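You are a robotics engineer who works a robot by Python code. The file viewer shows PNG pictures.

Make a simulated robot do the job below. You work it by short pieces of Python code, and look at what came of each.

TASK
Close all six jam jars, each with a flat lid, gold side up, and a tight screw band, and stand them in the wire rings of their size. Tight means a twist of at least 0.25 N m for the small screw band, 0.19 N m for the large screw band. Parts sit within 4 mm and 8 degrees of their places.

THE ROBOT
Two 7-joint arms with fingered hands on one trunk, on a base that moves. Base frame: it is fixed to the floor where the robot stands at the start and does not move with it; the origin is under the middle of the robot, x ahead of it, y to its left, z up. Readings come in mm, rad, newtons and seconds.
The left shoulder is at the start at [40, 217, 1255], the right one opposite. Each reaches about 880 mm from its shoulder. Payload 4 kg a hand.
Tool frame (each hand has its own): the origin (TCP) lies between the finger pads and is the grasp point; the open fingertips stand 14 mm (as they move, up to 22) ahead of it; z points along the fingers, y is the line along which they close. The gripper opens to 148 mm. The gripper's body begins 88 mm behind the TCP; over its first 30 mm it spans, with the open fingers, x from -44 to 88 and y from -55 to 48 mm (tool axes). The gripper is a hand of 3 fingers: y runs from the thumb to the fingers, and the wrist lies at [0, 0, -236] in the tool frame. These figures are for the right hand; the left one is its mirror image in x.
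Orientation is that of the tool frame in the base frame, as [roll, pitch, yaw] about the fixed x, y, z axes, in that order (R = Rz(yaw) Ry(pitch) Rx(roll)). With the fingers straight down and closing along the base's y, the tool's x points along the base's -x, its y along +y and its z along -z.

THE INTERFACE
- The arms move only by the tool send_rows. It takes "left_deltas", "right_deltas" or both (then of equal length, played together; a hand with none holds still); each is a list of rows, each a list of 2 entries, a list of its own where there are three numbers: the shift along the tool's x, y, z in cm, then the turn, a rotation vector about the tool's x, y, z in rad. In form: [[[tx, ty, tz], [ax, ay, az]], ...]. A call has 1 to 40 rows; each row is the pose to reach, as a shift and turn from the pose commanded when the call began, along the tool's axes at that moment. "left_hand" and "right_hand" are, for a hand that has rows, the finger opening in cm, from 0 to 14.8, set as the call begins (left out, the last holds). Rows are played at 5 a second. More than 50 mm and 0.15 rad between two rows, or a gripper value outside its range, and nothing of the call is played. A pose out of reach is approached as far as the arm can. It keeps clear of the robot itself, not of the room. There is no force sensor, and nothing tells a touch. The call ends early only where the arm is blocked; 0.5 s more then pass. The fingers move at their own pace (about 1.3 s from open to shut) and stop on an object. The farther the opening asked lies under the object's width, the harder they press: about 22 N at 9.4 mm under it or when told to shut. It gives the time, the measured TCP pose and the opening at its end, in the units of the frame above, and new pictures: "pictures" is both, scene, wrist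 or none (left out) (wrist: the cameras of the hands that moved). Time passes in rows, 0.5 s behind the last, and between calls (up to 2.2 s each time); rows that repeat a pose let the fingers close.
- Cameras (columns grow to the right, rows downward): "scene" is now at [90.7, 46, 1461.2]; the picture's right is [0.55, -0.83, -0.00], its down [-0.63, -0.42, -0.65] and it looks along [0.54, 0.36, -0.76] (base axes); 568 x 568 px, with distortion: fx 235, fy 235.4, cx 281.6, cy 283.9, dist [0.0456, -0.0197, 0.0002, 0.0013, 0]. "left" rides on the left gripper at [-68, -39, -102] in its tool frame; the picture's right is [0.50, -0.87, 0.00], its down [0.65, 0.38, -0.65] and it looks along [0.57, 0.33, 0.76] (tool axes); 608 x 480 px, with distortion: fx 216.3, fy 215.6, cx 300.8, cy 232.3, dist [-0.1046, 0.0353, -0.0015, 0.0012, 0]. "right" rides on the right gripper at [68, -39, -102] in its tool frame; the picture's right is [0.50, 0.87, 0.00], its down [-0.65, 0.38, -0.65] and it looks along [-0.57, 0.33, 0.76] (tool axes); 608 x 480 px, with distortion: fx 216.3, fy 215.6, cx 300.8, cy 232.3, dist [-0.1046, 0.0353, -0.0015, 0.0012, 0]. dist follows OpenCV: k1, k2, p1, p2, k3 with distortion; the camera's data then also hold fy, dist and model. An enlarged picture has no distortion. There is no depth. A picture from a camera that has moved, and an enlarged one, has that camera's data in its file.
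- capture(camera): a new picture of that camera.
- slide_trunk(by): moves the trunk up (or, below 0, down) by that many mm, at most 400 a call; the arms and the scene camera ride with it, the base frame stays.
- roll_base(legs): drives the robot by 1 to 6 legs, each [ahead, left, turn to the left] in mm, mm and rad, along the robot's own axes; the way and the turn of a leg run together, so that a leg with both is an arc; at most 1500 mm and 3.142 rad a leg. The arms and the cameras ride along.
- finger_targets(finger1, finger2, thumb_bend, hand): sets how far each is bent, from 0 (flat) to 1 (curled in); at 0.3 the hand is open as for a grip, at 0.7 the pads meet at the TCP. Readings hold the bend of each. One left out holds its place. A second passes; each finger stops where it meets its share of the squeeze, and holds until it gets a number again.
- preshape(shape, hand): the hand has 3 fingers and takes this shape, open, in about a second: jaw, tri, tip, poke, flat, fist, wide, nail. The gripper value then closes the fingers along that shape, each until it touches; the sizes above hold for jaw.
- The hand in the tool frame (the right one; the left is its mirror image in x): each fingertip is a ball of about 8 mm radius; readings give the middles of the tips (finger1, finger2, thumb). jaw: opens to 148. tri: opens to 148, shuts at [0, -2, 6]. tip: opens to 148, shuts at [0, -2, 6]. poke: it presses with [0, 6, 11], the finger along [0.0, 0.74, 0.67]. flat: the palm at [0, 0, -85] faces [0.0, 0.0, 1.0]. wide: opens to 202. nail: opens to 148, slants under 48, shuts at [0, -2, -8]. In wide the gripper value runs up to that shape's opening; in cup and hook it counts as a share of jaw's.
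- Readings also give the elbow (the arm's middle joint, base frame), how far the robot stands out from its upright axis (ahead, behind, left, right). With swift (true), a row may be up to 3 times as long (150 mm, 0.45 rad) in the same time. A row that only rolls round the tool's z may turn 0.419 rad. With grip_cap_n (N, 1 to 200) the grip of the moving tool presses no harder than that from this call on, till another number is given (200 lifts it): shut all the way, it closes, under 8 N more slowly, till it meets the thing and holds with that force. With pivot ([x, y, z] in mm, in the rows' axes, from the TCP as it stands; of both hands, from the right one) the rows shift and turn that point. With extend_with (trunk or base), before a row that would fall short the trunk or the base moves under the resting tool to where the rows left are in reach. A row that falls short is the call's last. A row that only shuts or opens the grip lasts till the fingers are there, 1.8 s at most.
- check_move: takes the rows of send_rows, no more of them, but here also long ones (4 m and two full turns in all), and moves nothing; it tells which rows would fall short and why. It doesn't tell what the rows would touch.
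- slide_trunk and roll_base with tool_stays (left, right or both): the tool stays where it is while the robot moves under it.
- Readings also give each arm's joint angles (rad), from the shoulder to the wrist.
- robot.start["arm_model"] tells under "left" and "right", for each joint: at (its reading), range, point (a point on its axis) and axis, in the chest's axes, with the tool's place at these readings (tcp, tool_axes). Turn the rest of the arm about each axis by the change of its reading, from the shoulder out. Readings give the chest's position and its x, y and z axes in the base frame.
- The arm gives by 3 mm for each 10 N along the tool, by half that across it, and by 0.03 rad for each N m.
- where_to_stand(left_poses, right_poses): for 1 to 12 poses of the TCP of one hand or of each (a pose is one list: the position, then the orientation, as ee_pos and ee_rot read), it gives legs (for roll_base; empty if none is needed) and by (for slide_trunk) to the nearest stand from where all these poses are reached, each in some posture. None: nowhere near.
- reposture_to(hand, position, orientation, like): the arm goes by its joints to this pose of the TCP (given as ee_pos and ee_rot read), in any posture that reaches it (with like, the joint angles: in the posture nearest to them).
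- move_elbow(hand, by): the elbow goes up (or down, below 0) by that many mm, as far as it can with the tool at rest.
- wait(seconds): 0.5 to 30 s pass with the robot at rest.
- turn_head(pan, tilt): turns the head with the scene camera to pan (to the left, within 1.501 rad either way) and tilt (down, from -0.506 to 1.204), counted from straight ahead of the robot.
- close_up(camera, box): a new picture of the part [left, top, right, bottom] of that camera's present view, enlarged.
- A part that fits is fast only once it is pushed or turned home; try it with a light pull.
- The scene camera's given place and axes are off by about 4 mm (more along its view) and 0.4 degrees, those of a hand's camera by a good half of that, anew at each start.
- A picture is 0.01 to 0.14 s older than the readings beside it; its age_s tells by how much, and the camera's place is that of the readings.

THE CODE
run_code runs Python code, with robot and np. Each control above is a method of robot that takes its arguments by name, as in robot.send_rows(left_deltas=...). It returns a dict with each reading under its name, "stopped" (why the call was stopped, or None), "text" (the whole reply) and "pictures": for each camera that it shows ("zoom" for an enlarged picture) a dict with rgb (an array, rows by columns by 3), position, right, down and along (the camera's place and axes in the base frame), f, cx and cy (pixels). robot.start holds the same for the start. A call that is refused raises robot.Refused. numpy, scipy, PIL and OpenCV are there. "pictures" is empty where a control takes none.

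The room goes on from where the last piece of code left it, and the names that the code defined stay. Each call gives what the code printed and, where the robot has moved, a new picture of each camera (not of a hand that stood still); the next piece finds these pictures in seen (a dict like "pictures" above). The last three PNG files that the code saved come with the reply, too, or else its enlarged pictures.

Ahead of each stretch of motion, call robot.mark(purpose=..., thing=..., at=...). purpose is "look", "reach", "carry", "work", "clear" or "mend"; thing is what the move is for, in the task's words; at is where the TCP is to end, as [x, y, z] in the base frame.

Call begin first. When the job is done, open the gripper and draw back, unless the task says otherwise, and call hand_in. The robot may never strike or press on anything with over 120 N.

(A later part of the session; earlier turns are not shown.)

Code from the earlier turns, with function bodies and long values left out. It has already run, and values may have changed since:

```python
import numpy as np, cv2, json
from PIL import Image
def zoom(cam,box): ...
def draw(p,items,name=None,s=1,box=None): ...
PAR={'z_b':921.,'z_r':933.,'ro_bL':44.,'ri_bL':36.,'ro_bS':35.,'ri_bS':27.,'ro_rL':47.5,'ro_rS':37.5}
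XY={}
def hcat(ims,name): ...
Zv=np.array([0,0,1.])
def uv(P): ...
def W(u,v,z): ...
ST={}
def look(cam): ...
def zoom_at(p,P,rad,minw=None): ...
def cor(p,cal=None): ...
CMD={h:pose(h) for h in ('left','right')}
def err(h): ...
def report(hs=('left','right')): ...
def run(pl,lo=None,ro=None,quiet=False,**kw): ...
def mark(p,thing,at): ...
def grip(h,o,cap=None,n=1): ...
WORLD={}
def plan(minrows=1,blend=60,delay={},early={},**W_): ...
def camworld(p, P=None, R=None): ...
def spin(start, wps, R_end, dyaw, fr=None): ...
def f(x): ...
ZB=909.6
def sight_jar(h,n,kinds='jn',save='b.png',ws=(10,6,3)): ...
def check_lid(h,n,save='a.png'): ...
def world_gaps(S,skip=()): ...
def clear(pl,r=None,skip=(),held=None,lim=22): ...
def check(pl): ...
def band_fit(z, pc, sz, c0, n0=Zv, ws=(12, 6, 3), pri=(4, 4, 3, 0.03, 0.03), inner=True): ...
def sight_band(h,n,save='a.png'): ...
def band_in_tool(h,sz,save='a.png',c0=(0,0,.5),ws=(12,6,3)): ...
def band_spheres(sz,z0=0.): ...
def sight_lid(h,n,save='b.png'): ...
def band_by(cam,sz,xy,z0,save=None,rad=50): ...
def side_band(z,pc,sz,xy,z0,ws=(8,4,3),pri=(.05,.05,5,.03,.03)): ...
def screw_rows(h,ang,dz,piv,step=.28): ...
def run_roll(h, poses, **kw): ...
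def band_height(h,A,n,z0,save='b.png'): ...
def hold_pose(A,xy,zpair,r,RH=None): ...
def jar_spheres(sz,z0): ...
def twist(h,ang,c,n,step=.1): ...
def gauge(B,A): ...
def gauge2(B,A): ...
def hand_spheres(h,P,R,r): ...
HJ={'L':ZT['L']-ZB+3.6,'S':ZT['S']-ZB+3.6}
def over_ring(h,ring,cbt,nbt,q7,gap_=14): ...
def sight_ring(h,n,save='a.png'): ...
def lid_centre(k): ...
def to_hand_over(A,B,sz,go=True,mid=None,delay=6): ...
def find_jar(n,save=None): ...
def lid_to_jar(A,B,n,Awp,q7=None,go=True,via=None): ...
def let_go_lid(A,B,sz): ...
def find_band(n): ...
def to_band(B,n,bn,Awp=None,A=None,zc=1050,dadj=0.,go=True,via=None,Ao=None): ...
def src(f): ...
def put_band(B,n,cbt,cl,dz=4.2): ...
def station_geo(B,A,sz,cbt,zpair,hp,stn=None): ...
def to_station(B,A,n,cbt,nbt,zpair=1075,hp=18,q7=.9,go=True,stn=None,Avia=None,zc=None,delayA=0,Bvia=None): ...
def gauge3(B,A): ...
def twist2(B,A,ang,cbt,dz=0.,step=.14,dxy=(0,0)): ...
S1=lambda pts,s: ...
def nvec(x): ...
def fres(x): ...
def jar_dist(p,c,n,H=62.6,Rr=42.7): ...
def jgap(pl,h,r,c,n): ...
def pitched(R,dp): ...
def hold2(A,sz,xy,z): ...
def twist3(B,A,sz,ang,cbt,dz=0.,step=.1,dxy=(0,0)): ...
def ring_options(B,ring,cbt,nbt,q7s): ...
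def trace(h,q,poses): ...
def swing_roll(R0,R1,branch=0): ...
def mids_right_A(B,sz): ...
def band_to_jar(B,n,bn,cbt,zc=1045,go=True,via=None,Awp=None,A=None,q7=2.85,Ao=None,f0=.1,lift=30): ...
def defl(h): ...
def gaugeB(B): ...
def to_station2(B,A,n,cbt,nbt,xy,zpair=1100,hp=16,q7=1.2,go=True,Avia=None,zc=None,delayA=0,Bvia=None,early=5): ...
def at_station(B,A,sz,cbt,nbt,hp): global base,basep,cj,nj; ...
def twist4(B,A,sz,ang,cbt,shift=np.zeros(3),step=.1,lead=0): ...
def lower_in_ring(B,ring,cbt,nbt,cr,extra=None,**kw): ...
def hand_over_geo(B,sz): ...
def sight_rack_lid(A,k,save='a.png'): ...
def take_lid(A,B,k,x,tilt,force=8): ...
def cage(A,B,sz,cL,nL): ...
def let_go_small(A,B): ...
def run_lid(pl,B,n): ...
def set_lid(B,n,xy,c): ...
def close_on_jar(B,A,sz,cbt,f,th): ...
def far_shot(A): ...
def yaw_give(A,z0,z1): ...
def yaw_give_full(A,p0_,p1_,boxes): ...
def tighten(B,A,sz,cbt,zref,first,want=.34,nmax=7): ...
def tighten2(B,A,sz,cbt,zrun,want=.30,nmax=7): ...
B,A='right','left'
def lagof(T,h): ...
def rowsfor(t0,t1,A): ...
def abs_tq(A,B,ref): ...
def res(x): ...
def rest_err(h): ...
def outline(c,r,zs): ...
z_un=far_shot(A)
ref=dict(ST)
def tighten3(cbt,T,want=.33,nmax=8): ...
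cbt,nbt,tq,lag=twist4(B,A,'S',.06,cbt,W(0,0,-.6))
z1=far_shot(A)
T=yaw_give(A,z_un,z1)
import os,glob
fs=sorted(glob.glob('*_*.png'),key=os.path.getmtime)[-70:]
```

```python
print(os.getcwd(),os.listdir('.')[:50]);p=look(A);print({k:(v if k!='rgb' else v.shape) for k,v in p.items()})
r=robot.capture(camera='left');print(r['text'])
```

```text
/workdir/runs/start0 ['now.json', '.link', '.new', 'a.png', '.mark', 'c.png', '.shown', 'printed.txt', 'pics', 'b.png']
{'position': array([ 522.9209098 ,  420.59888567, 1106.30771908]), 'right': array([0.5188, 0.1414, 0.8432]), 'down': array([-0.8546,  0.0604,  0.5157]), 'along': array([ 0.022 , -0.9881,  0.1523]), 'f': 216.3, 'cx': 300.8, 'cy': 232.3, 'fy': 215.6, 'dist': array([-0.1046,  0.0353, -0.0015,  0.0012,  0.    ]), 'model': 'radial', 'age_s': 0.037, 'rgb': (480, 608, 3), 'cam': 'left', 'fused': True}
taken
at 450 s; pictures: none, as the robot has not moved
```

```python
fs=sorted(os.listdir('pics'),key=lambda f:int(f.split('_')[0]) if f.split('_')[0].isdigit() else -1)[-110:];print(fs)
```

```text
['1200_zoom.json', '1200_zoom.png', '1201_left.png', '1201_left.json', '1202_right.json', '1202_scene.json', '1202_left.png', '1202_scene.png', '1202_right.png', '1202_left.json', '1203_zoom.png', '1203_zoom.json', '1205_zoom.json', '1205_zoom.png', '1206_scene.json', '1206_scene.png', '1207_zoom.json', '1207_zoom.png', '1208_left.json', '1208_left.png', '1209_zoom.png', '1209_zoom.json', '1210_right.png', '1210_left.json', '1210_scene.json', '1210_scene.png', '1210_left.png', '1210_right.json', '1212_zoom.json', '1212_zoom.png', '1213_scene.png', '1213_scene.json', '1214_zoom.png', '1214_zoom.json', '1215_left.png', '1215_left.json', '1216_zoom.json', '1216_zoom.png', '1217_right.png', '1217_left.json', '1217_left.png',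 '1217_right.json', '1217_scene.png', '1217_scene.json', '1219_zoom.png', '1219_zoom.json', '1220_scene.png', '1220_scene.json', '1221_zoom.png', '1221_zoom.json', '1222_left.json', '1222_left.png', '1223_zoom.json', '1223_zoom.png', '1225_zoom.png', '1225_zoom.json', '1226_scene.json', '1226_scene.png', '1227_zoom.png', '1227_zoom.json', '1228_left.json', '1228_left.png', '1229_zoom.png', '1229_zoom.json', '1231_zoom.json', '1231_zoom.png', '1232_scene.png', '1232_scene.json', '1233_zoom.png', '1233_zoom.json', '1234_left.png', '1234_left.json', '1235_zoom.png', '1235_zoom.json', '1237_zoom.json', '1237_zoom.png', '1238_scene.json', '1238_scene.png', '1239_zoom.json', '1239_zoom.png', '1240_left.png', '1240_left.json', '1241_zoom.png', '1241_zoom.json', '1242_right.json', '1242_scene.png', '1242_left.json', '1242_right.png', '1242_scene.json', '1242_left.png', '1244_zoom.png', '1244_zoom.json', '1245_scene.json', '1245_scene.png', '1246_zoom.png', '1246_zoom.json', '1247_left.png', '1247_left.json', '1248_zoom.png', '1248_zoom.json', '1249_left.json', '1249_right.json', '1249_left.png', '1249_right.png', '1249_scene.png', '1249_scene.json', '1250_left.png', '1250_left.json', '1251_left.png', '1251_left.json']
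at 450 s; pictures: none, as the robot has not moved
```

```python
ims=[]
for k in (1208,1215,1222,1228,1234,1240,1247):
    im=np.array(Image.open('pics/%d_left.png'%k).convert('RGB'))[125:315,215:440]
    im=np.clip((im/255.)**.6*255,0,255).astype(np.uint8)
    im=cv2.resize(im,None,fx=2.4,fy=2.4,interpolation=cv2.INTER_CUBIC);cv2.putText(im,str(k),(5,25),0,.8,(255,255,0),2);ims.append(im)
ims.append(ims[-1]*0)
Image.fromarray(np.vstack([np.hstack(ims[:4]),np.hstack(ims[4:])])).save('a.png')
z=zoom(A,[225,130,425,300]);im=np.clip((z['rgb']/255.)**.6*255,0,255).astype(np.uint8);Image.fromarray(cv2.resize(im,None,fx=2,fy=2,interpolation=cv2.INTER_CUBIC)).save('b.png')
```

```text
at 450 s; pictures: b.png
```

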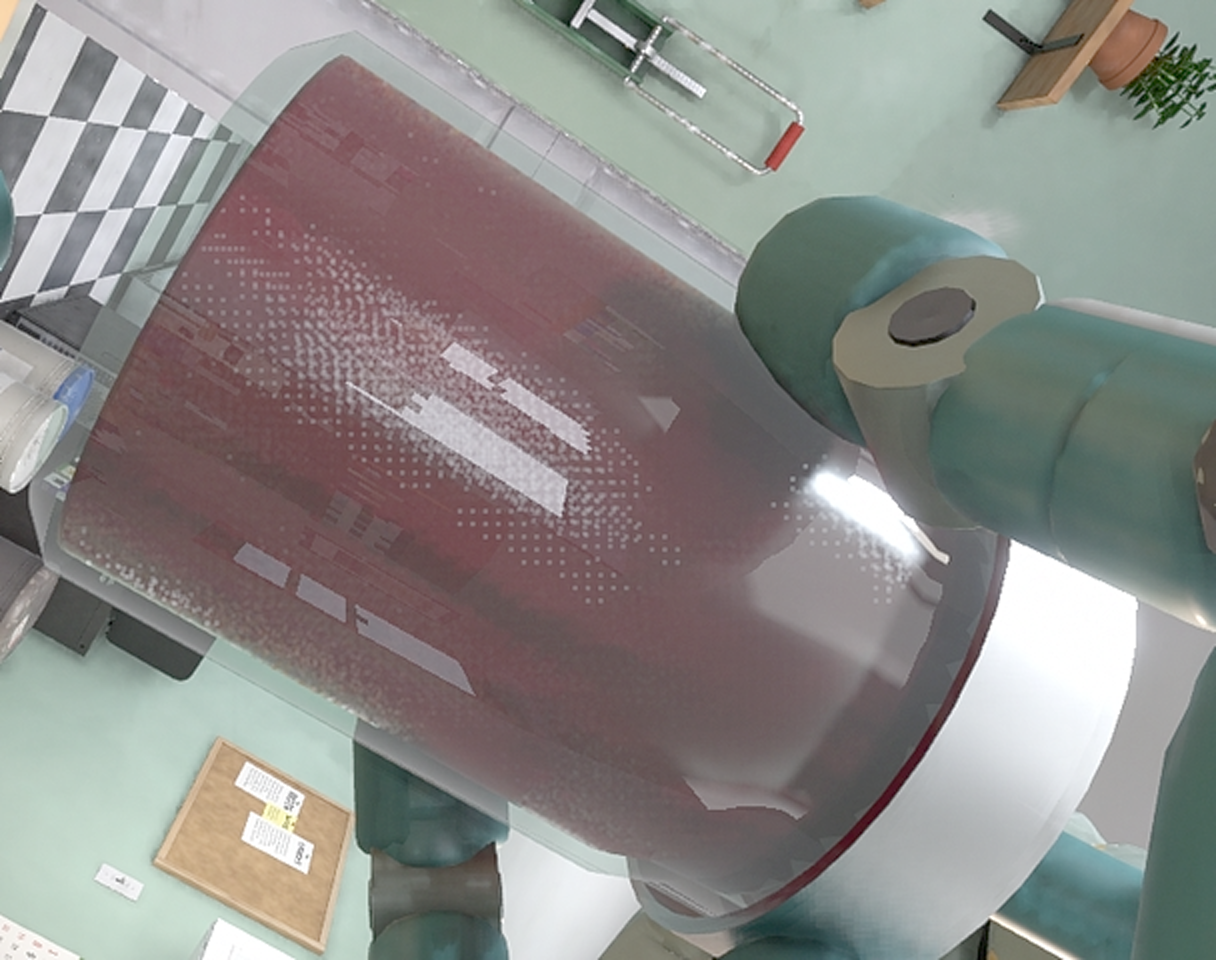

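```python
cbt,nbt,tq,lag=twist4(B,A,'S',.11,cbt,W(0,0,-.6))
z1=far_shot(A);T=yaw_give(A,z_un,z1);abs_tq(A,B,ref);print(ST[A+'_bend'],ST[B+'_bend'],ST[B+'_joint angles'],ST[B+'_elbow'])
```

```text
torque: B 0.55  A 0.29 N m A tips [[-51.4, 30.5, 6.0], [34.0, 27.3, 6.9], [0.1, -38.6, 6.1]] B [[33.9, 20.0, 6.6], [-33.1, 19.4, 5.6], [-0.1, -38.3, 6.1]]
t 451.0 q7 2.429 lag [-0.4  0.3] {'left': array([ 0.3, -0.5,  0.5]), 'right': array([-2.2,  2.1, -1.2])}
band in tool [0.3 0.5 0. ] [-0.031 -0.003 -1.   ] 142
holding hand gave [ 0.0018  0.0053 -0.0076] -> 0.25 N m 177 of 192
A: rot [-0.0064  0.0027 -0.0086] shift [0.6 0.1 0.5] -> twist 0.29 (raw 0.29)
[0.42, 0.51, 0.53] [0.53, 0.54, 0.54] [1.822, 0.625, -1.414, 1.772, -2.133, 2.29, 2.429] [485.4, 13.3, 1344.5]
at 451 s; pictures: scene, right, a.png, b.png
```

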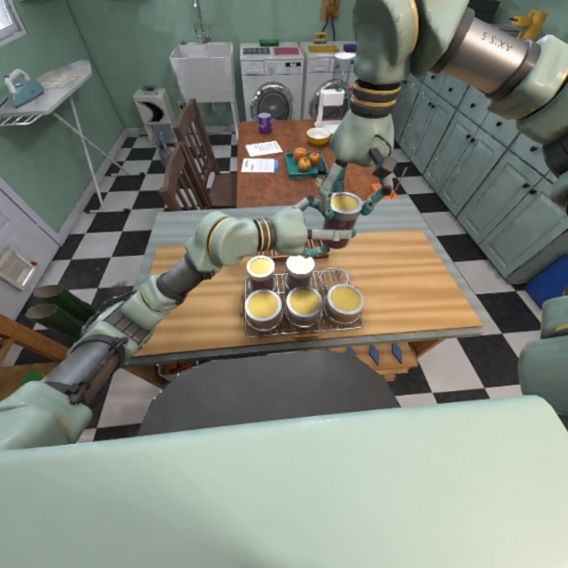

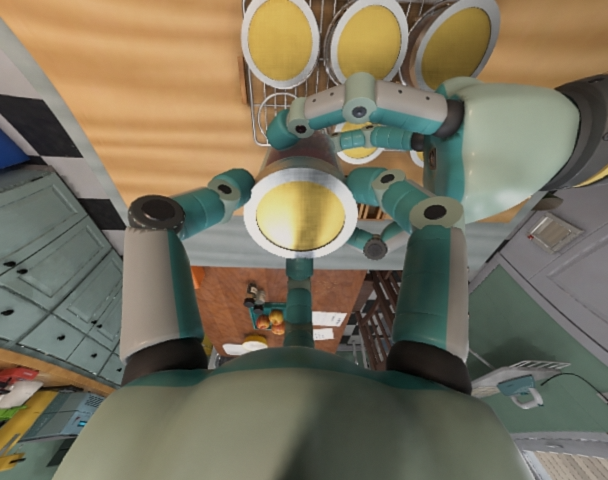

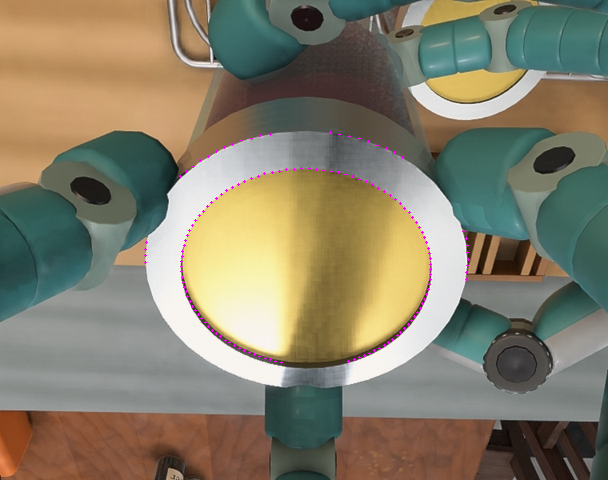

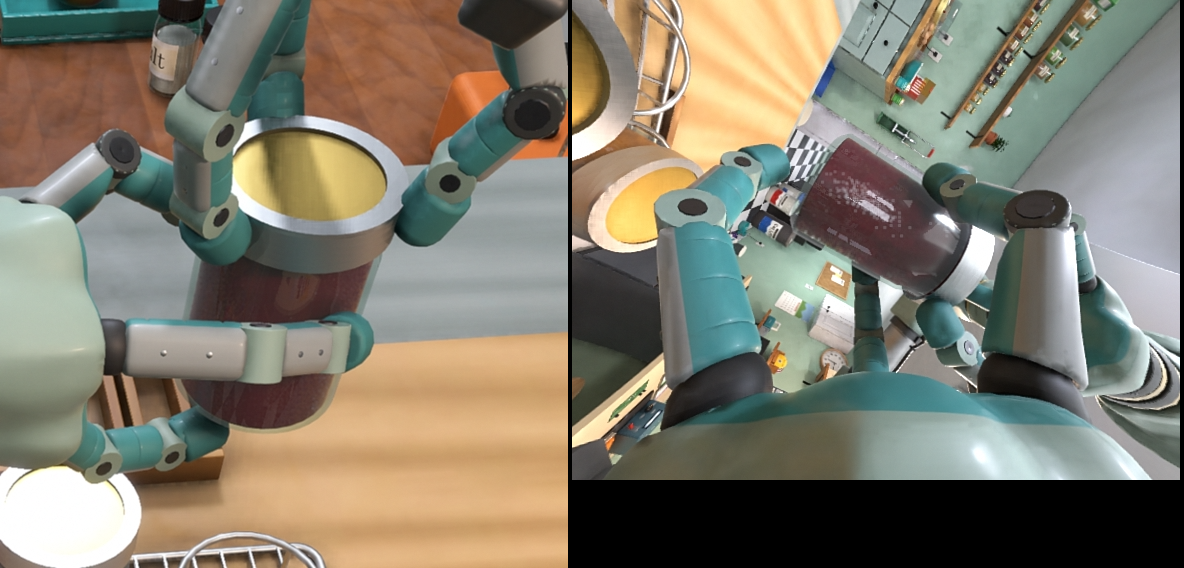

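```python
cbt,nbt,tq,lag=twist4(B,A,'S',.10,cbt,W(.4,-.3,-.4))
z1=far_shot(A);T=yaw_give(A,z_un,z1);abs_tq(A,B,ref);print(ST[A+'_bend'],ST[B+'_bend'],ST[B+'_joint angles'],ST[B+'_elbow'])
```

```text
torque: B 0.65  A 0.40 N m A tips [[-51.4, 30.5, 6.0], [34.3, 25.7, 7.0], [0.1, -38.6, 6.1]] B [[34.1, 18.9, 6.0], [-31.7, 18.9, 6.0], [0.5, -36.7, 5.9]]
t 452.0 q7 2.519 lag [0.7 0.5] {'left': array([ 0.2, -1. ,  0.2]), 'right': array([-2.1,  2.2, -1.1])}
band in tool [0.9 0.9 0.1] [-0.043  0.007 -0.999] 142
holding hand gave [ 0.0027  0.0075 -0.0101] -> 0.34 N m 170 of 190
A: rot [-0.0064  0.0056 -0.0118] shift [ 1.  -0.1  0.2] -> twist 0.39 (raw 0.39)
[0.42, 0.51, 0.53] [0.53, 0.54, 0.54] [1.81, 0.627, -1.396, 1.77, -2.143, 2.3, 2.519] [489.4, 13.8, 1340.7]
at 452 s; pictures: scene, right, a.png, b.png
```

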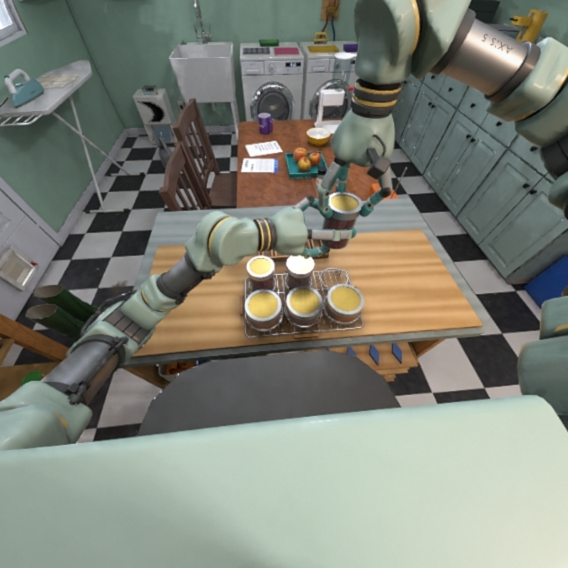

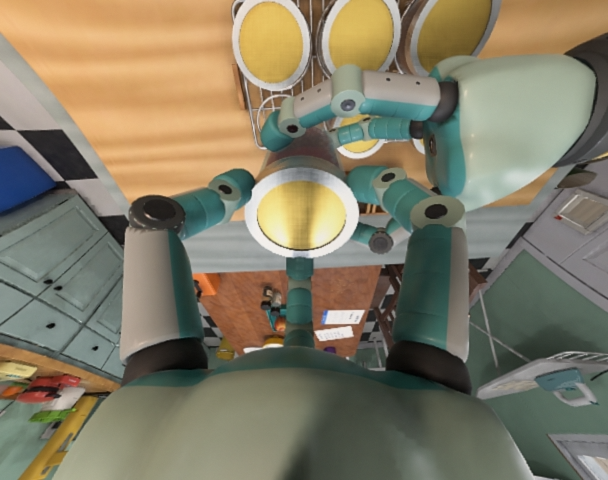

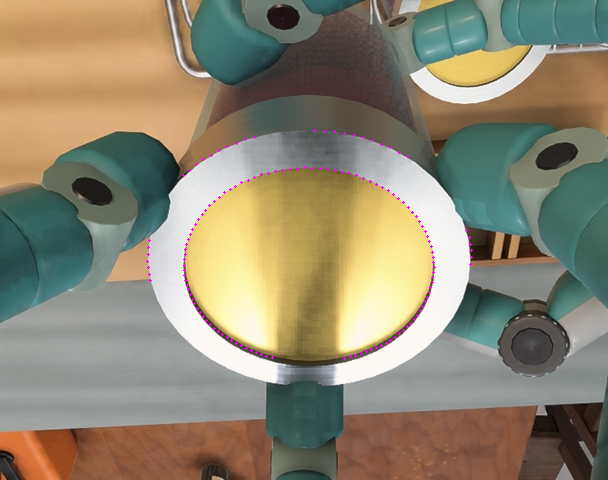

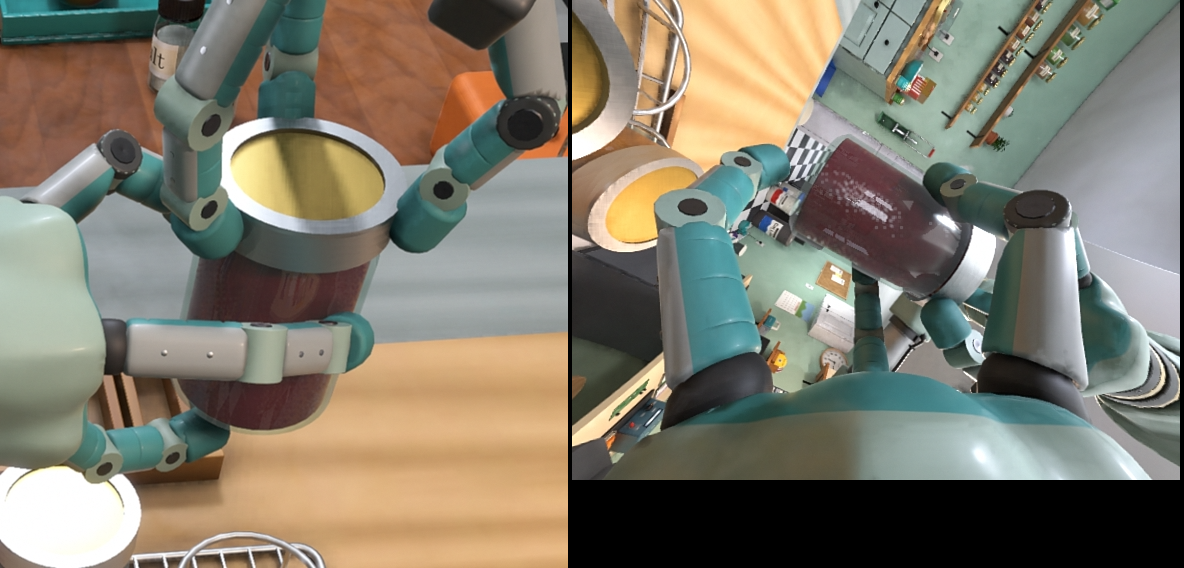

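```python
mark('clear','small jam jar',CMD[A][0]-CMD[A][1][:,2]*100)
grip(A,100)
cbt,nbt=band_in_tool(B,'S',c0=cbt)
print(yaw_give(A,z1,far_shot(A)));report()
ring_options(B,'rS3',cbt,nbt,np.arange(1.3,2.9,.15))
```

```text
left t 453.9 open 102.4 [[-50.1, 28.6, 5.9], [50.4, 29.3, 5.7], [-0.1, -58.1, 6.1]] [0.43, 0.43, 0.42]
band in tool [-0.7  1.1  0.1] [-0.034  0.018 -0.999] 146
holding hand gave [-0.003  -0.0076  0.01  ] -> -0.33 N m 153 of 179
-0.3326438865821974
left t 453.9 uvz [ 595.8  115.  1123.5] err [-1.   0.1  1.1] [-0.     0.001  0.003] open 102.4 q [ 0.81  0.25 -0.89  2.04 -2.53  0.99  0.87] elb [ 436.  554. 1030.]
right t 453.9 uvz [ 599.5  101.2 1181.4] err [-0.6  0.   0.5] [ 0.     0.001 -0.   ] open 60.4 q [ 1.81  0.62 -1.4   1.77 -2.15  2.3   2.53] elb [ 469. -135. 1342.]
1.3 dy 1.35 J5 11.3
1.45 dy 1.2 J5 16.2
1.6 dy 1.05 J1 21.0
1.75 dy 0.9 J1 21.1
1.9 dy 0.75 J1 21.5
2.05 dy 0.6 J1 22.8
2.2 dy 0.45 J1 25.4
2.35 dy 0.3 J5 28.5
2.5 dy 0.15 J5 21.0
2.65 dy -0.0 J5 14.3
2.8 dy -0.15 J5 9.0
at 454 s; pictures: scene, left, a.png
```

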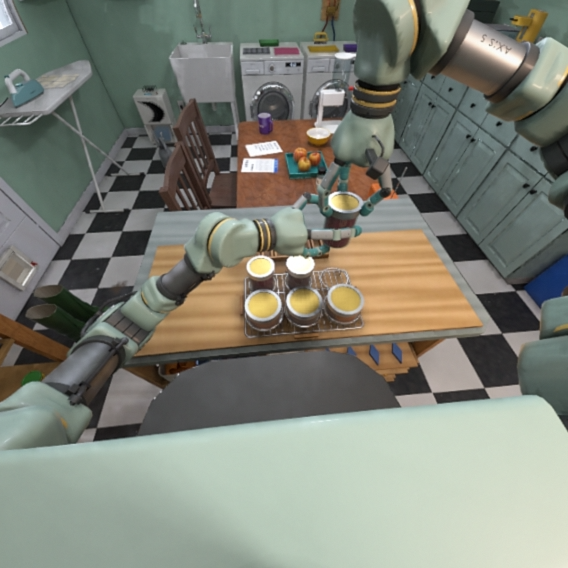

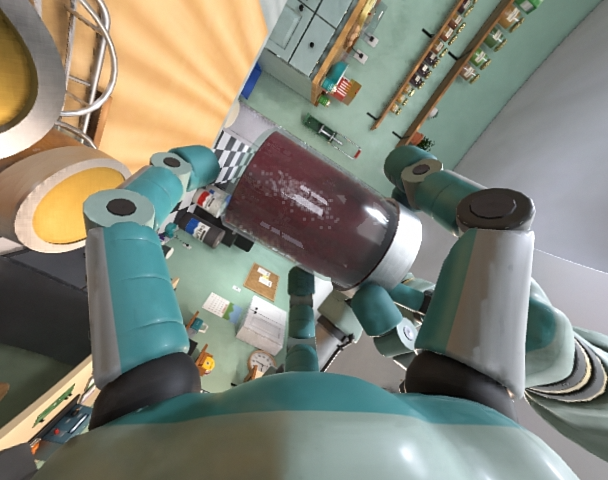

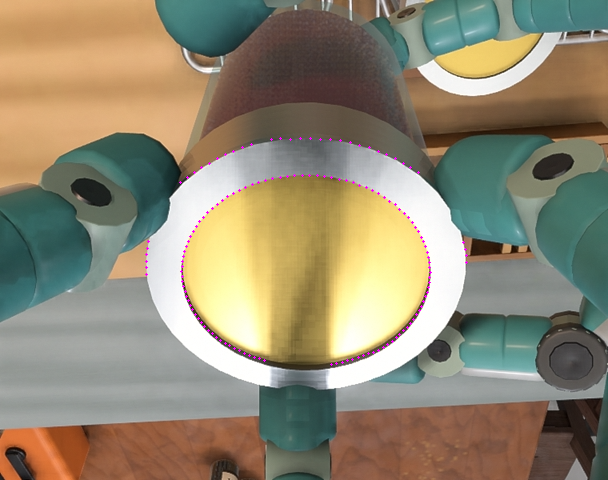

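```python
nb2=nbt*[.75,.75,1];nb2/=np.linalg.norm(nb2)
Pr,Re,dy=over_ring(B,'rS3',cbt,nb2,2.35)
PA,RA=CMD[A]
Awp=[(PA-RA[:,2]*70,RA,30),(PA-RA[:,2]*130+Zv*6,RA),(W(590,400,1185),RA)]
pl=plan(**{A:Awp,B:spin(CMD[B],[(Pr+Zv*45,30),(Pr,18)],Re,dy,fr=[.9,1])},delay={B:6},blend=40)
g,ww=clear(pl,held={B:jar_spheres('S',cbt[2])},r={A:58},skip=('board',));assert check(pl) and g>4 and min([v[0] for v in ww.values()]+[99])>5
mark('carry','small jam jar',Pr);run(pl)
cbt,nbt=band_in_tool(B,'S',c0=cbt,save='b.png');cr=sight_ring(B,'rS3')
P,R=CMD[B];foot=P+R@(cbt-nbt*(HJ['S']-17));e=rest_err(B);print('jar foot',uv(foot).round(1),'tilt',uv(R@nbt).round(3),'err',uv(e).round(1))
```

```text
N 14 hands (6.7, 1) near {'r:J1': (15.6, 13), 'r:rack': (11.9, 13)}
left t 458.0 uvz [ 589.   399.1 1184.7] err [-1.  -0.9 -0.3] [-0.     0.001  0.003] open 102.2 q [ 0.68  0.95 -0.43  2.13 -1.53  1.    0.28] elb [ 326.  779. 1104.]
right t 458.0 uvz [ 595.1   78.3 1052.2] err [ 0.1 -0.1 -0.3] [-0.001 -0.001 -0.008] open 60.4 q [ 1.56  0.74 -1.45  1.94 -2.25  2.04  2.4 ] elb [ 455. -171. 1261.]
band in tool [-0.1  1.5 -0.1] [-0.01   0.015 -1.   ] 173
ring [596.3  79.4] shift [0.3 0.2] 51
jar foot [596.7  79.2] tilt [-0.014  0.007] err [-0.3 -0. ]
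at 458 s; pictures: scene, right, left, b.png, a.png
```

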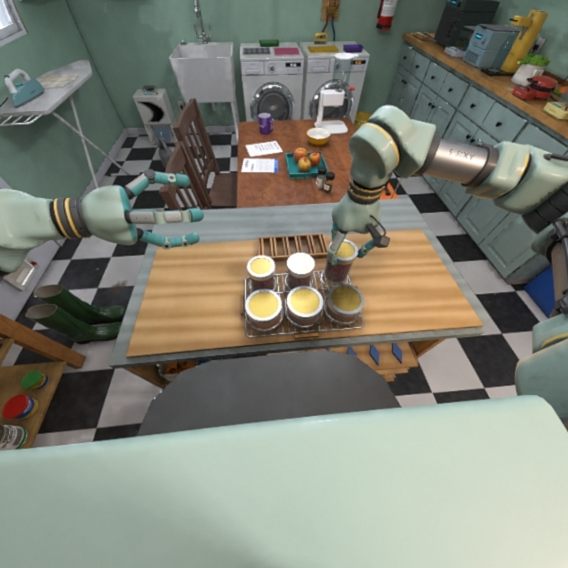

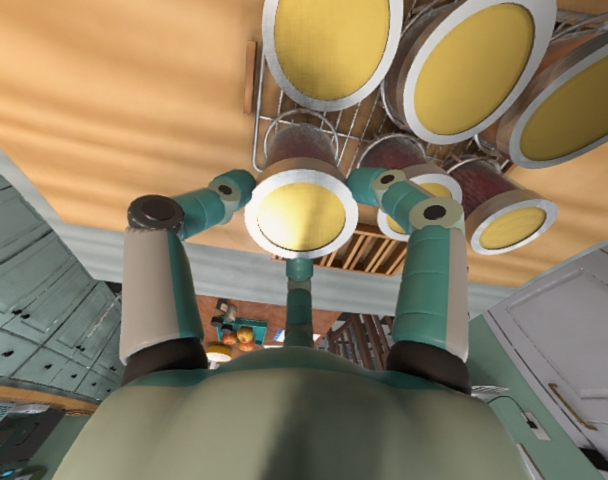

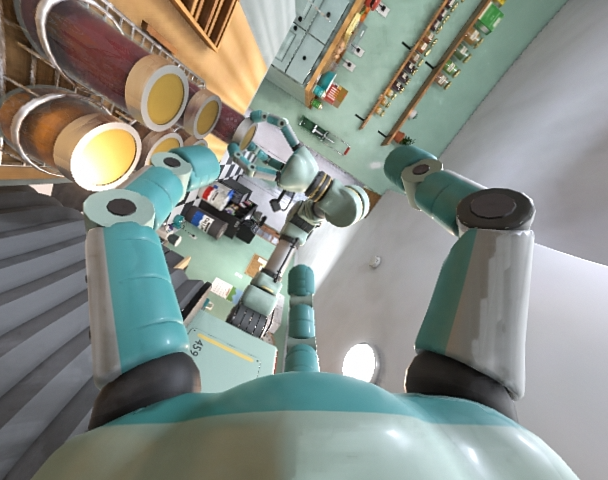

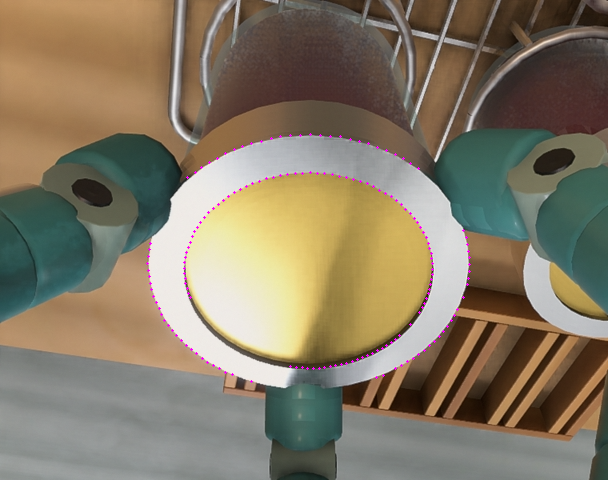

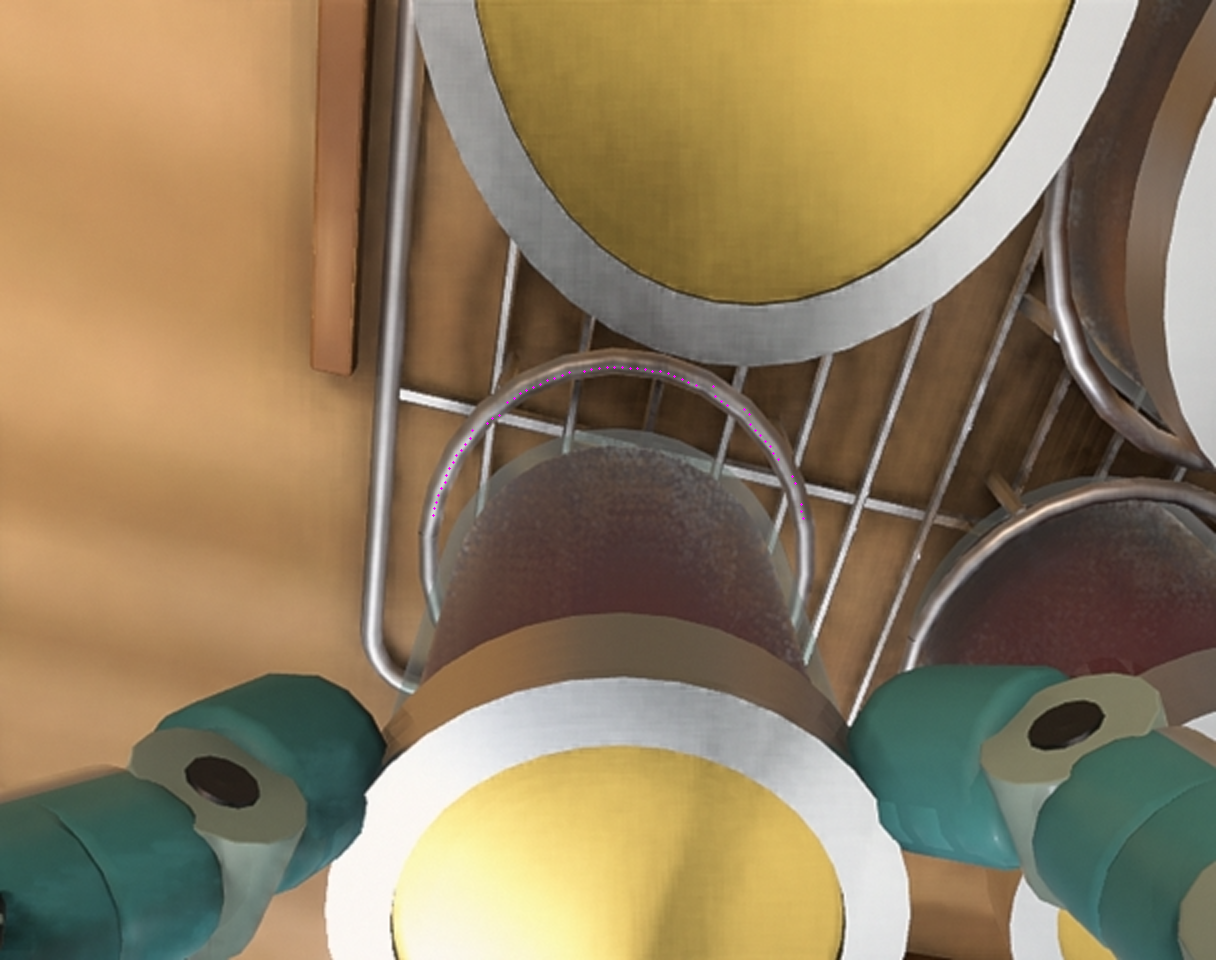

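```python
cbt,nbt=lower_in_ring(B,'rS3',cbt,nbt,cr+W(-.4,0,0))
```

```text
N 7 hands (237.8, 6) near {}
right t 459.7 uvz [ 594.9   79.7 1012.6] err [0.7 1.1 0.8] [-0.001 -0.001 -0.007] open 60.4 q [ 1.47  0.74 -1.47  1.95 -2.3   1.98  2.44] elb [ 455. -170. 1235.]
band in tool [-0.2  1.5 -0.4] [-0.015  0.015 -1.   ] 170
band top 1013.0 expected 1013.9
at 460 s; pictures: scene, right, a.png, b.png
```

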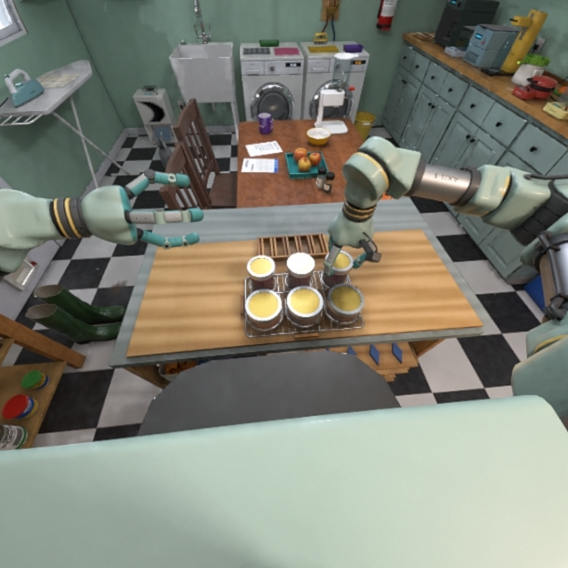

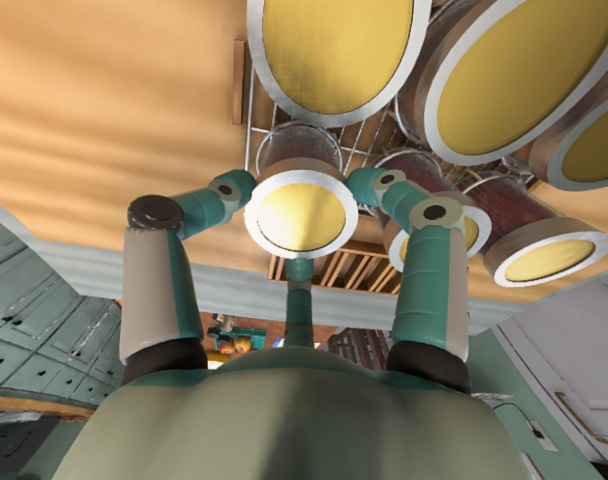

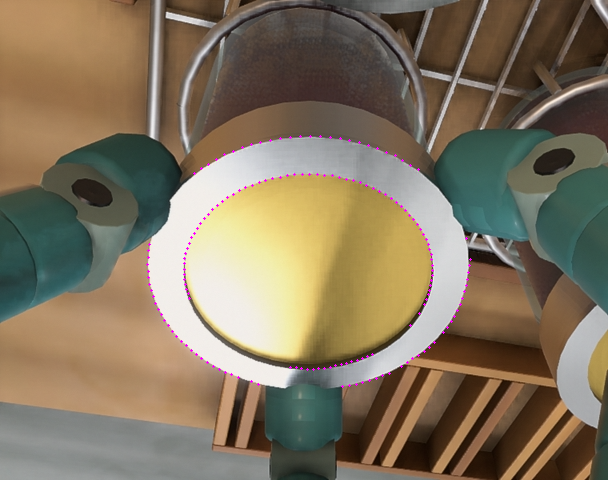

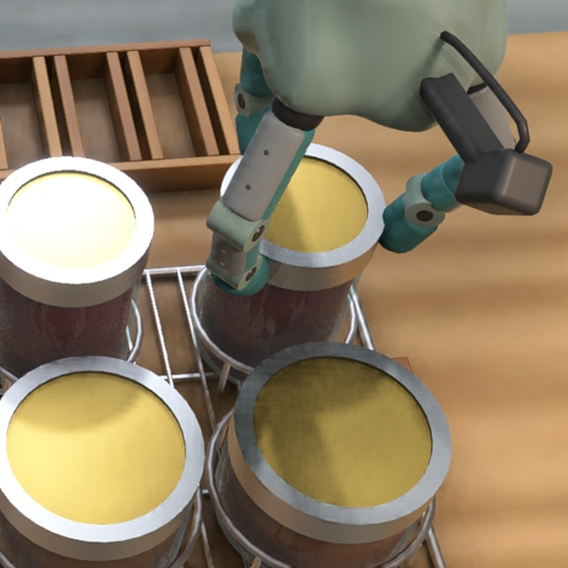

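```python
print(ST['time'],ST['right_opening'],ST['left_opening'],A,B)
for h in ('left','right'):
    e=rest_err(h);print(h,'commanded',np.r_[uv(CMD[h][0]),CMD[h][0][2]].round(1),'off by',np.r_[uv(e),e[2]].round(1))
cbt,nbt=band_in_tool(B,'S',c0=cbt)
```

```text
459.7 60.4 102.2 left right
left commanded [ 590.  400. 1185.] off by [-1.2 -1.6 -0.3]
right commanded [ 594.1   78.6 1011.8] off by [-0.3  1.3  0.4]
band in tool [-0.2  1.5 -0.4] [-0.016  0.016 -1.   ] 173
at 460 s; pictures: a.png
```

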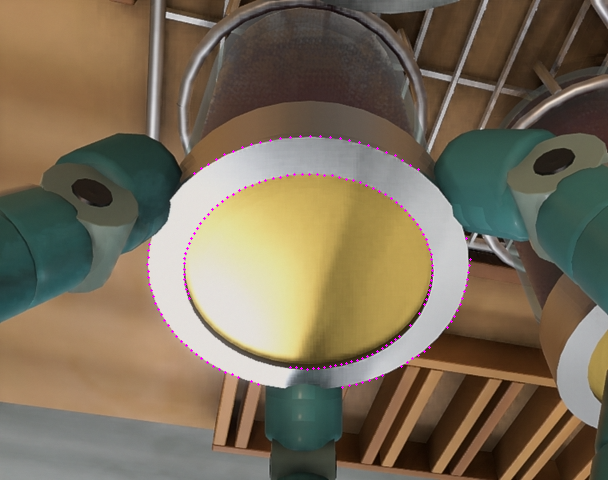

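```python
P,R=CMD[B];Pend=W(590,-50,1160)
mark('clear','small jam jar',Pend)
grip(B,80)
assert ST[B+'_opening']>76
WORLD['J6']=(XY['rS3'].copy(),34.4,ZB,1014.5)
pl=plan(**{B:[(P+Zv*48,R,20),(Pend,R)]},blend=25)
g,ww=clear(pl,r={B:48});assert check(pl) and min([v[0] for v in ww.values()]+[99])>2
run(pl)
z=zoom_at(look('scene'),W(550,179,965),150);Image.fromarray(cv2.resize(z['rgb'],None,fx=2,fy=2,interpolation=cv2.INTER_CUBIC)).save('a.png')
```

```text
right t 460.8 open 79.4 [[41.2, 23.5, 5.8], [-40.4, 24.0, 5.7], [0.0, -47.2, 6.1]] [0.49, 0.48, 0.48]
N 9 hands (238.8, 0) near {'r:J6': (3.3, 0)}
right t 463.3 uvz [ 589.2  -50.2 1160.5] err [-0.8 -0.2  0.5] [-0.001 -0.001 -0.008] open 79.6 q [ 1.85  1.   -1.52  1.83 -2.17  2.24  1.94] elb [ 379. -239. 1324.]
at 463 s; pictures: scene, right, a.png
```

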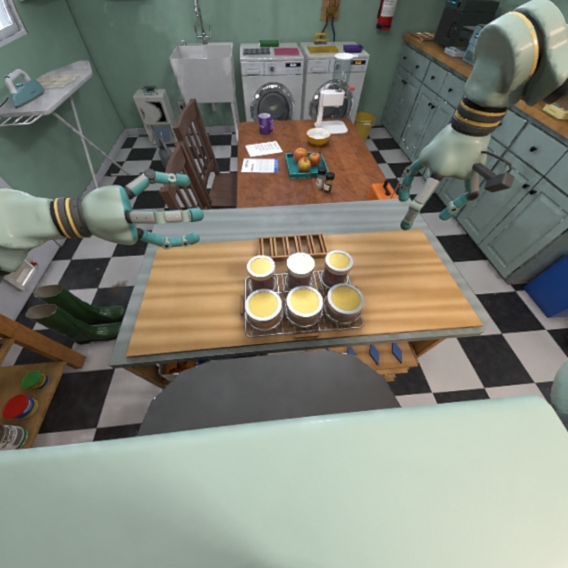

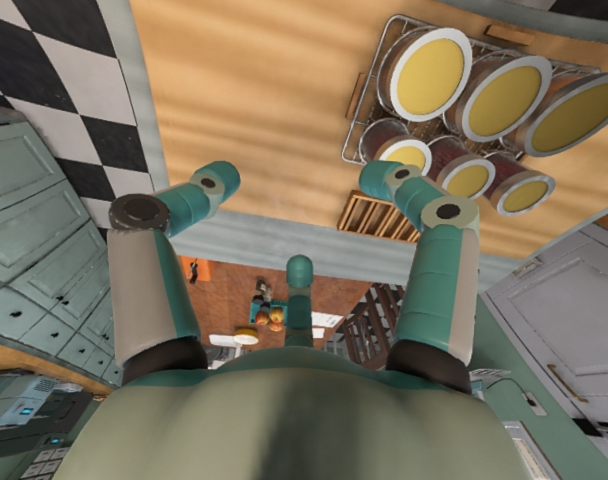

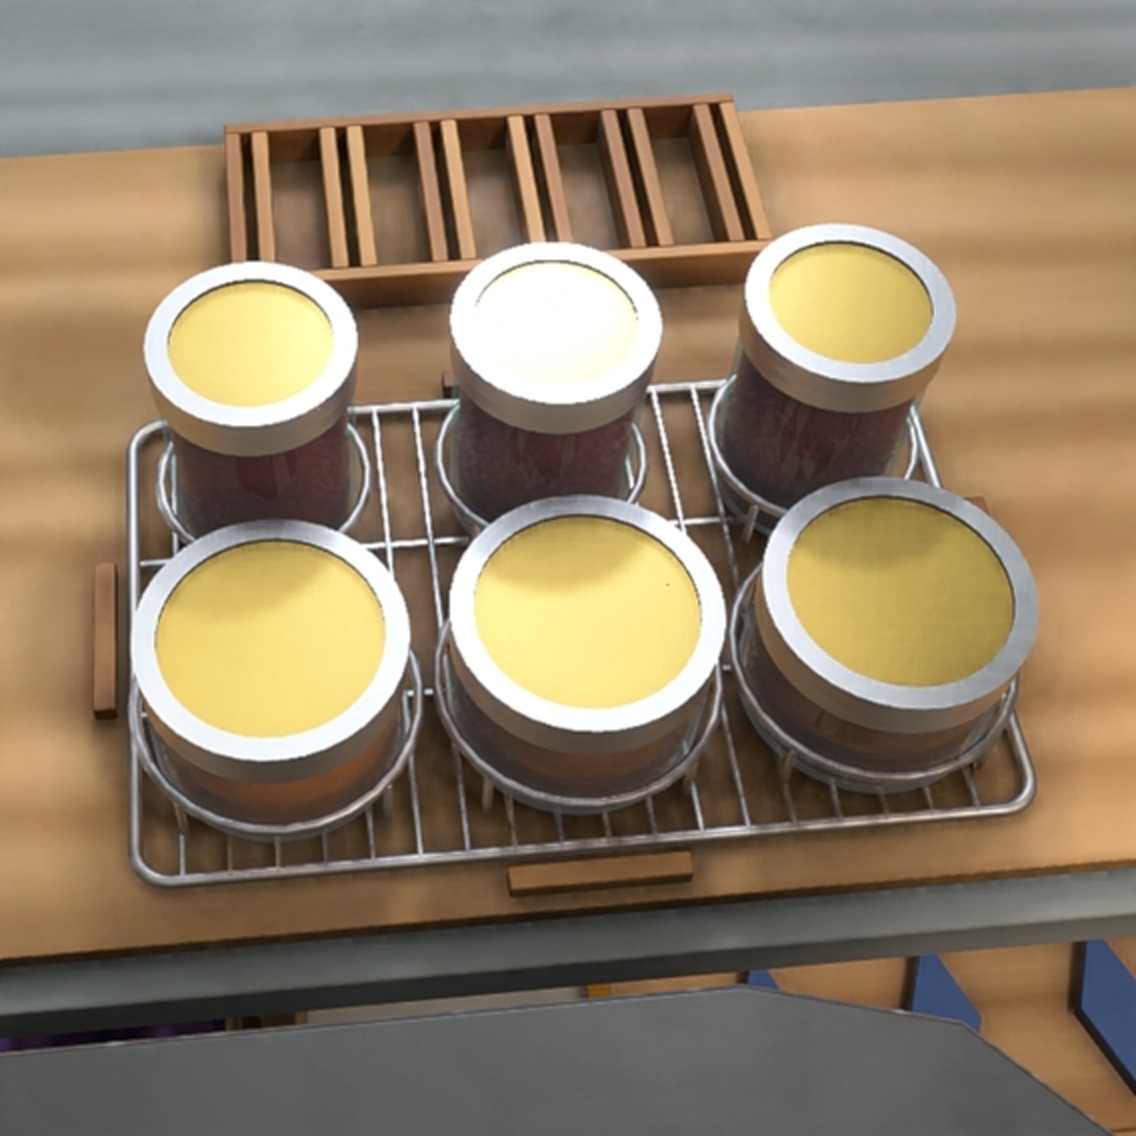

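```python
ps=look('scene');tiles=[]
for ring in ('rS1','rS2','rS3','rL1','rL2','rL3'):
    sz=ring[1];c0=np.r_[XY[ring],914.6+HJ[sz]];z=zoom_at(ps,c0,55)
    c,nn,e=band_fit(z,cor(z),sz,c0,pri=(4,4,2,.08,.08))
    print(ring,'off ring centre',uv(c[:2]-XY[ring]).round(1),'top',c[2].round(1),'expected',c0[2].round(1),'tilt deg',np.degrees(np.arccos(abs(nn[2]))).round(1),len(e))
    tiles.append(cv2.resize(draw(z,[e])[100:470,100:470],(444,444)))
Image.fromarray(np.vstack([np.hstack(tiles[:3]),np.hstack(tiles[3:])])).save('a.png')
hcat([zoom('right',[350,20,608,224])['rgb'],zoom('left',[0,0,280,221])['rgb']],'b.png')
```

```text
rS1 off ring centre [-3.8 -0.4] top 1016.6 expected 1013.6 tilt deg 0.2 198
rS2 off ring centre [-4.3  0.5] top 1017.2 expected 1013.6 tilt deg 0.4 203
rS3 off ring centre [-2.2  2.5] top 1014.4 expected 1013.6 tilt deg 0.2 209
rL1 off ring centre [-0.9 -0.4] top 978.6 expected 977.2 tilt deg 0.8 179
rL2 off ring centre [-0.4  0. ] top 978.9 expected 977.2 tilt deg 0.8 182
rL3 off ring centre [-0.5 -0.5] top 976.3 expected 977.2 tilt deg 0.3 218
at 463 s; pictures: a.png, b.png
```

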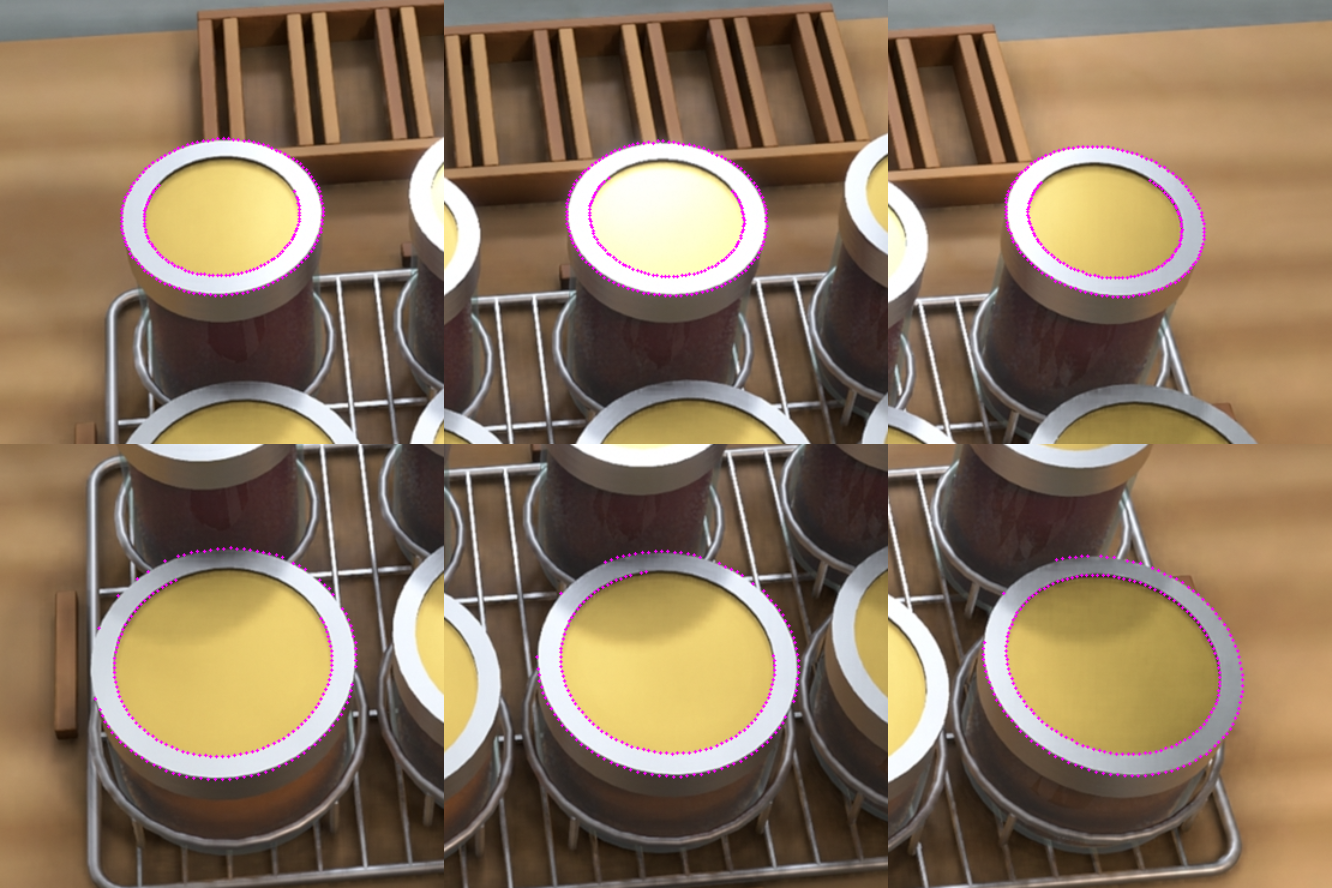

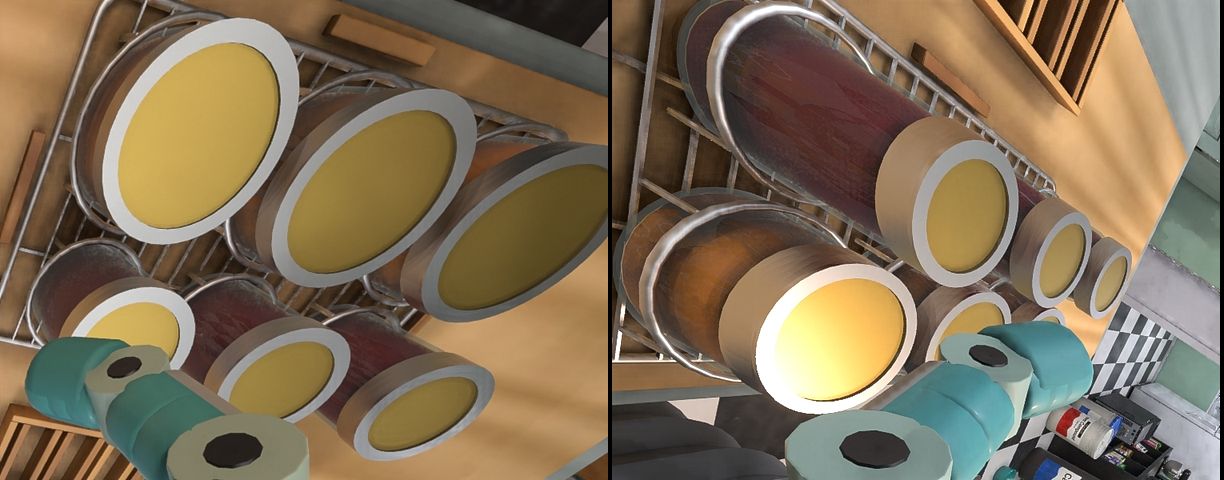

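```python
for ring in ('rS1','rS2','rS3','rL1','rL2','rL3'):
    sz=ring[1];c0=np.r_[XY[ring],{'S':1013.4,'L':977.3}[sz]];out=[]
    for cam in ('scene','left','right'):
        try:
            z=zoom_at(look(cam),c0,55)
            if z is None:continue
            pc=cor(z) if cam=='scene' else camworld(z,CMD[cam][0]+rest_err(cam),CMD[cam][1])
            c,nn,e=band_fit(z,pc,sz,c0,pri=(4,4,.03,.003,.003))
            out.append('%s %s z%.1f n%d'%(cam,uv(c[:2]-XY[ring]).round(1),c[2],len(e)))
        except Exception as ex_:out.append(cam+' no fit')
    print(ring,' | '.join(out))
print('ring inner radius about',round(PAR['ro_rS']-1.55,1),round(PAR['ro_rL']-1.55,1))
```

```text
rS1 scene [-1.1 -0.2] z1013.4 n194 | left [-2.8 -0.9] z1013.4 n209 | right [-3.5  0.7] z1012.4 n240
rS2 scene [-4.6  0.6] z1017.5 n200 | left [-3.1 -1.1] z1013.4 n215 | right [-3.3 -0.5] z1013.4 n168
rS3 scene [-1.4  2.1] z1013.4 n213 | left [-3.7  0.5] z1013.4 n240 | right [-3.1  1.6] z1013.4 n123
rL1 scene [-0.4 -0.3] z977.3 n179 | left [-1.4  0.2] z978.0 n194 | right [-3.  -0.9] z977.3 n184
rL2 scene [ 0.2 -0.1] z977.3 n177 | left [-1.7 -1.6] z977.3 n100 | right [-1.9 -0.5] z977.3 n235
rL3 scene [-1.1 -0.1] z977.3 n223 | left [-3.   1.4] z977.3 n58 | right [-2.8 -0.9] z977.3 n200
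ring inner radius about 35.2 45.1
at 463 s; pictures: 1341_zoom.png, 1343_zoom.png, 1346_zoom.png
```

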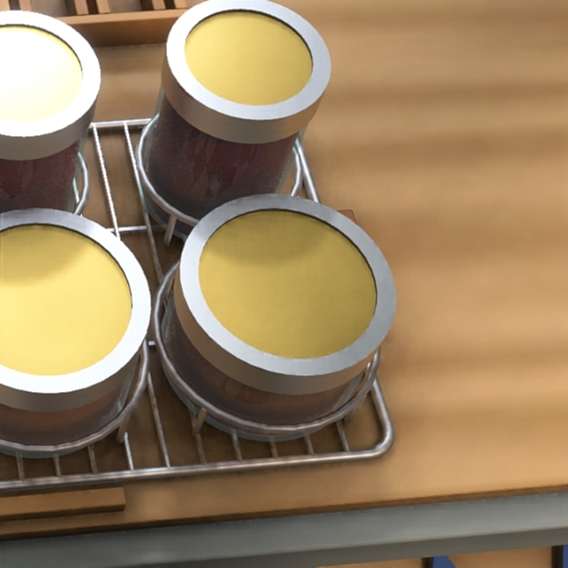

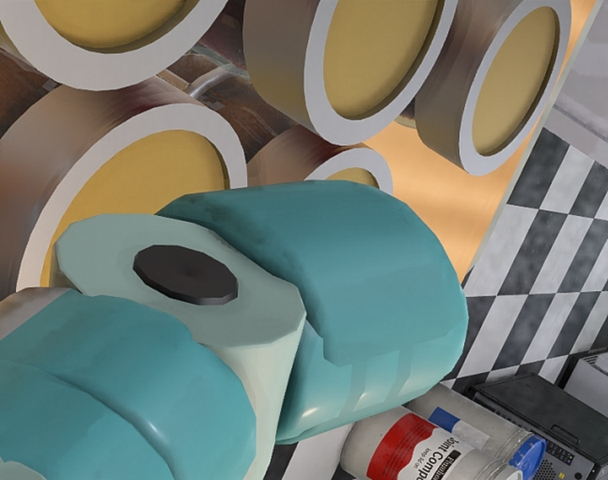

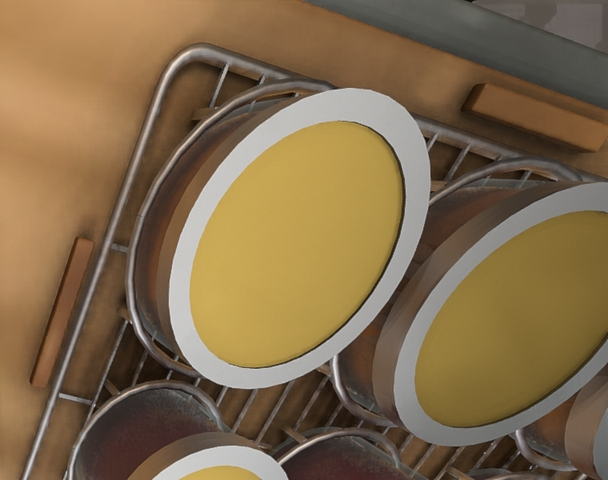

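Request:
hand_in()

```text
Handed in.
```

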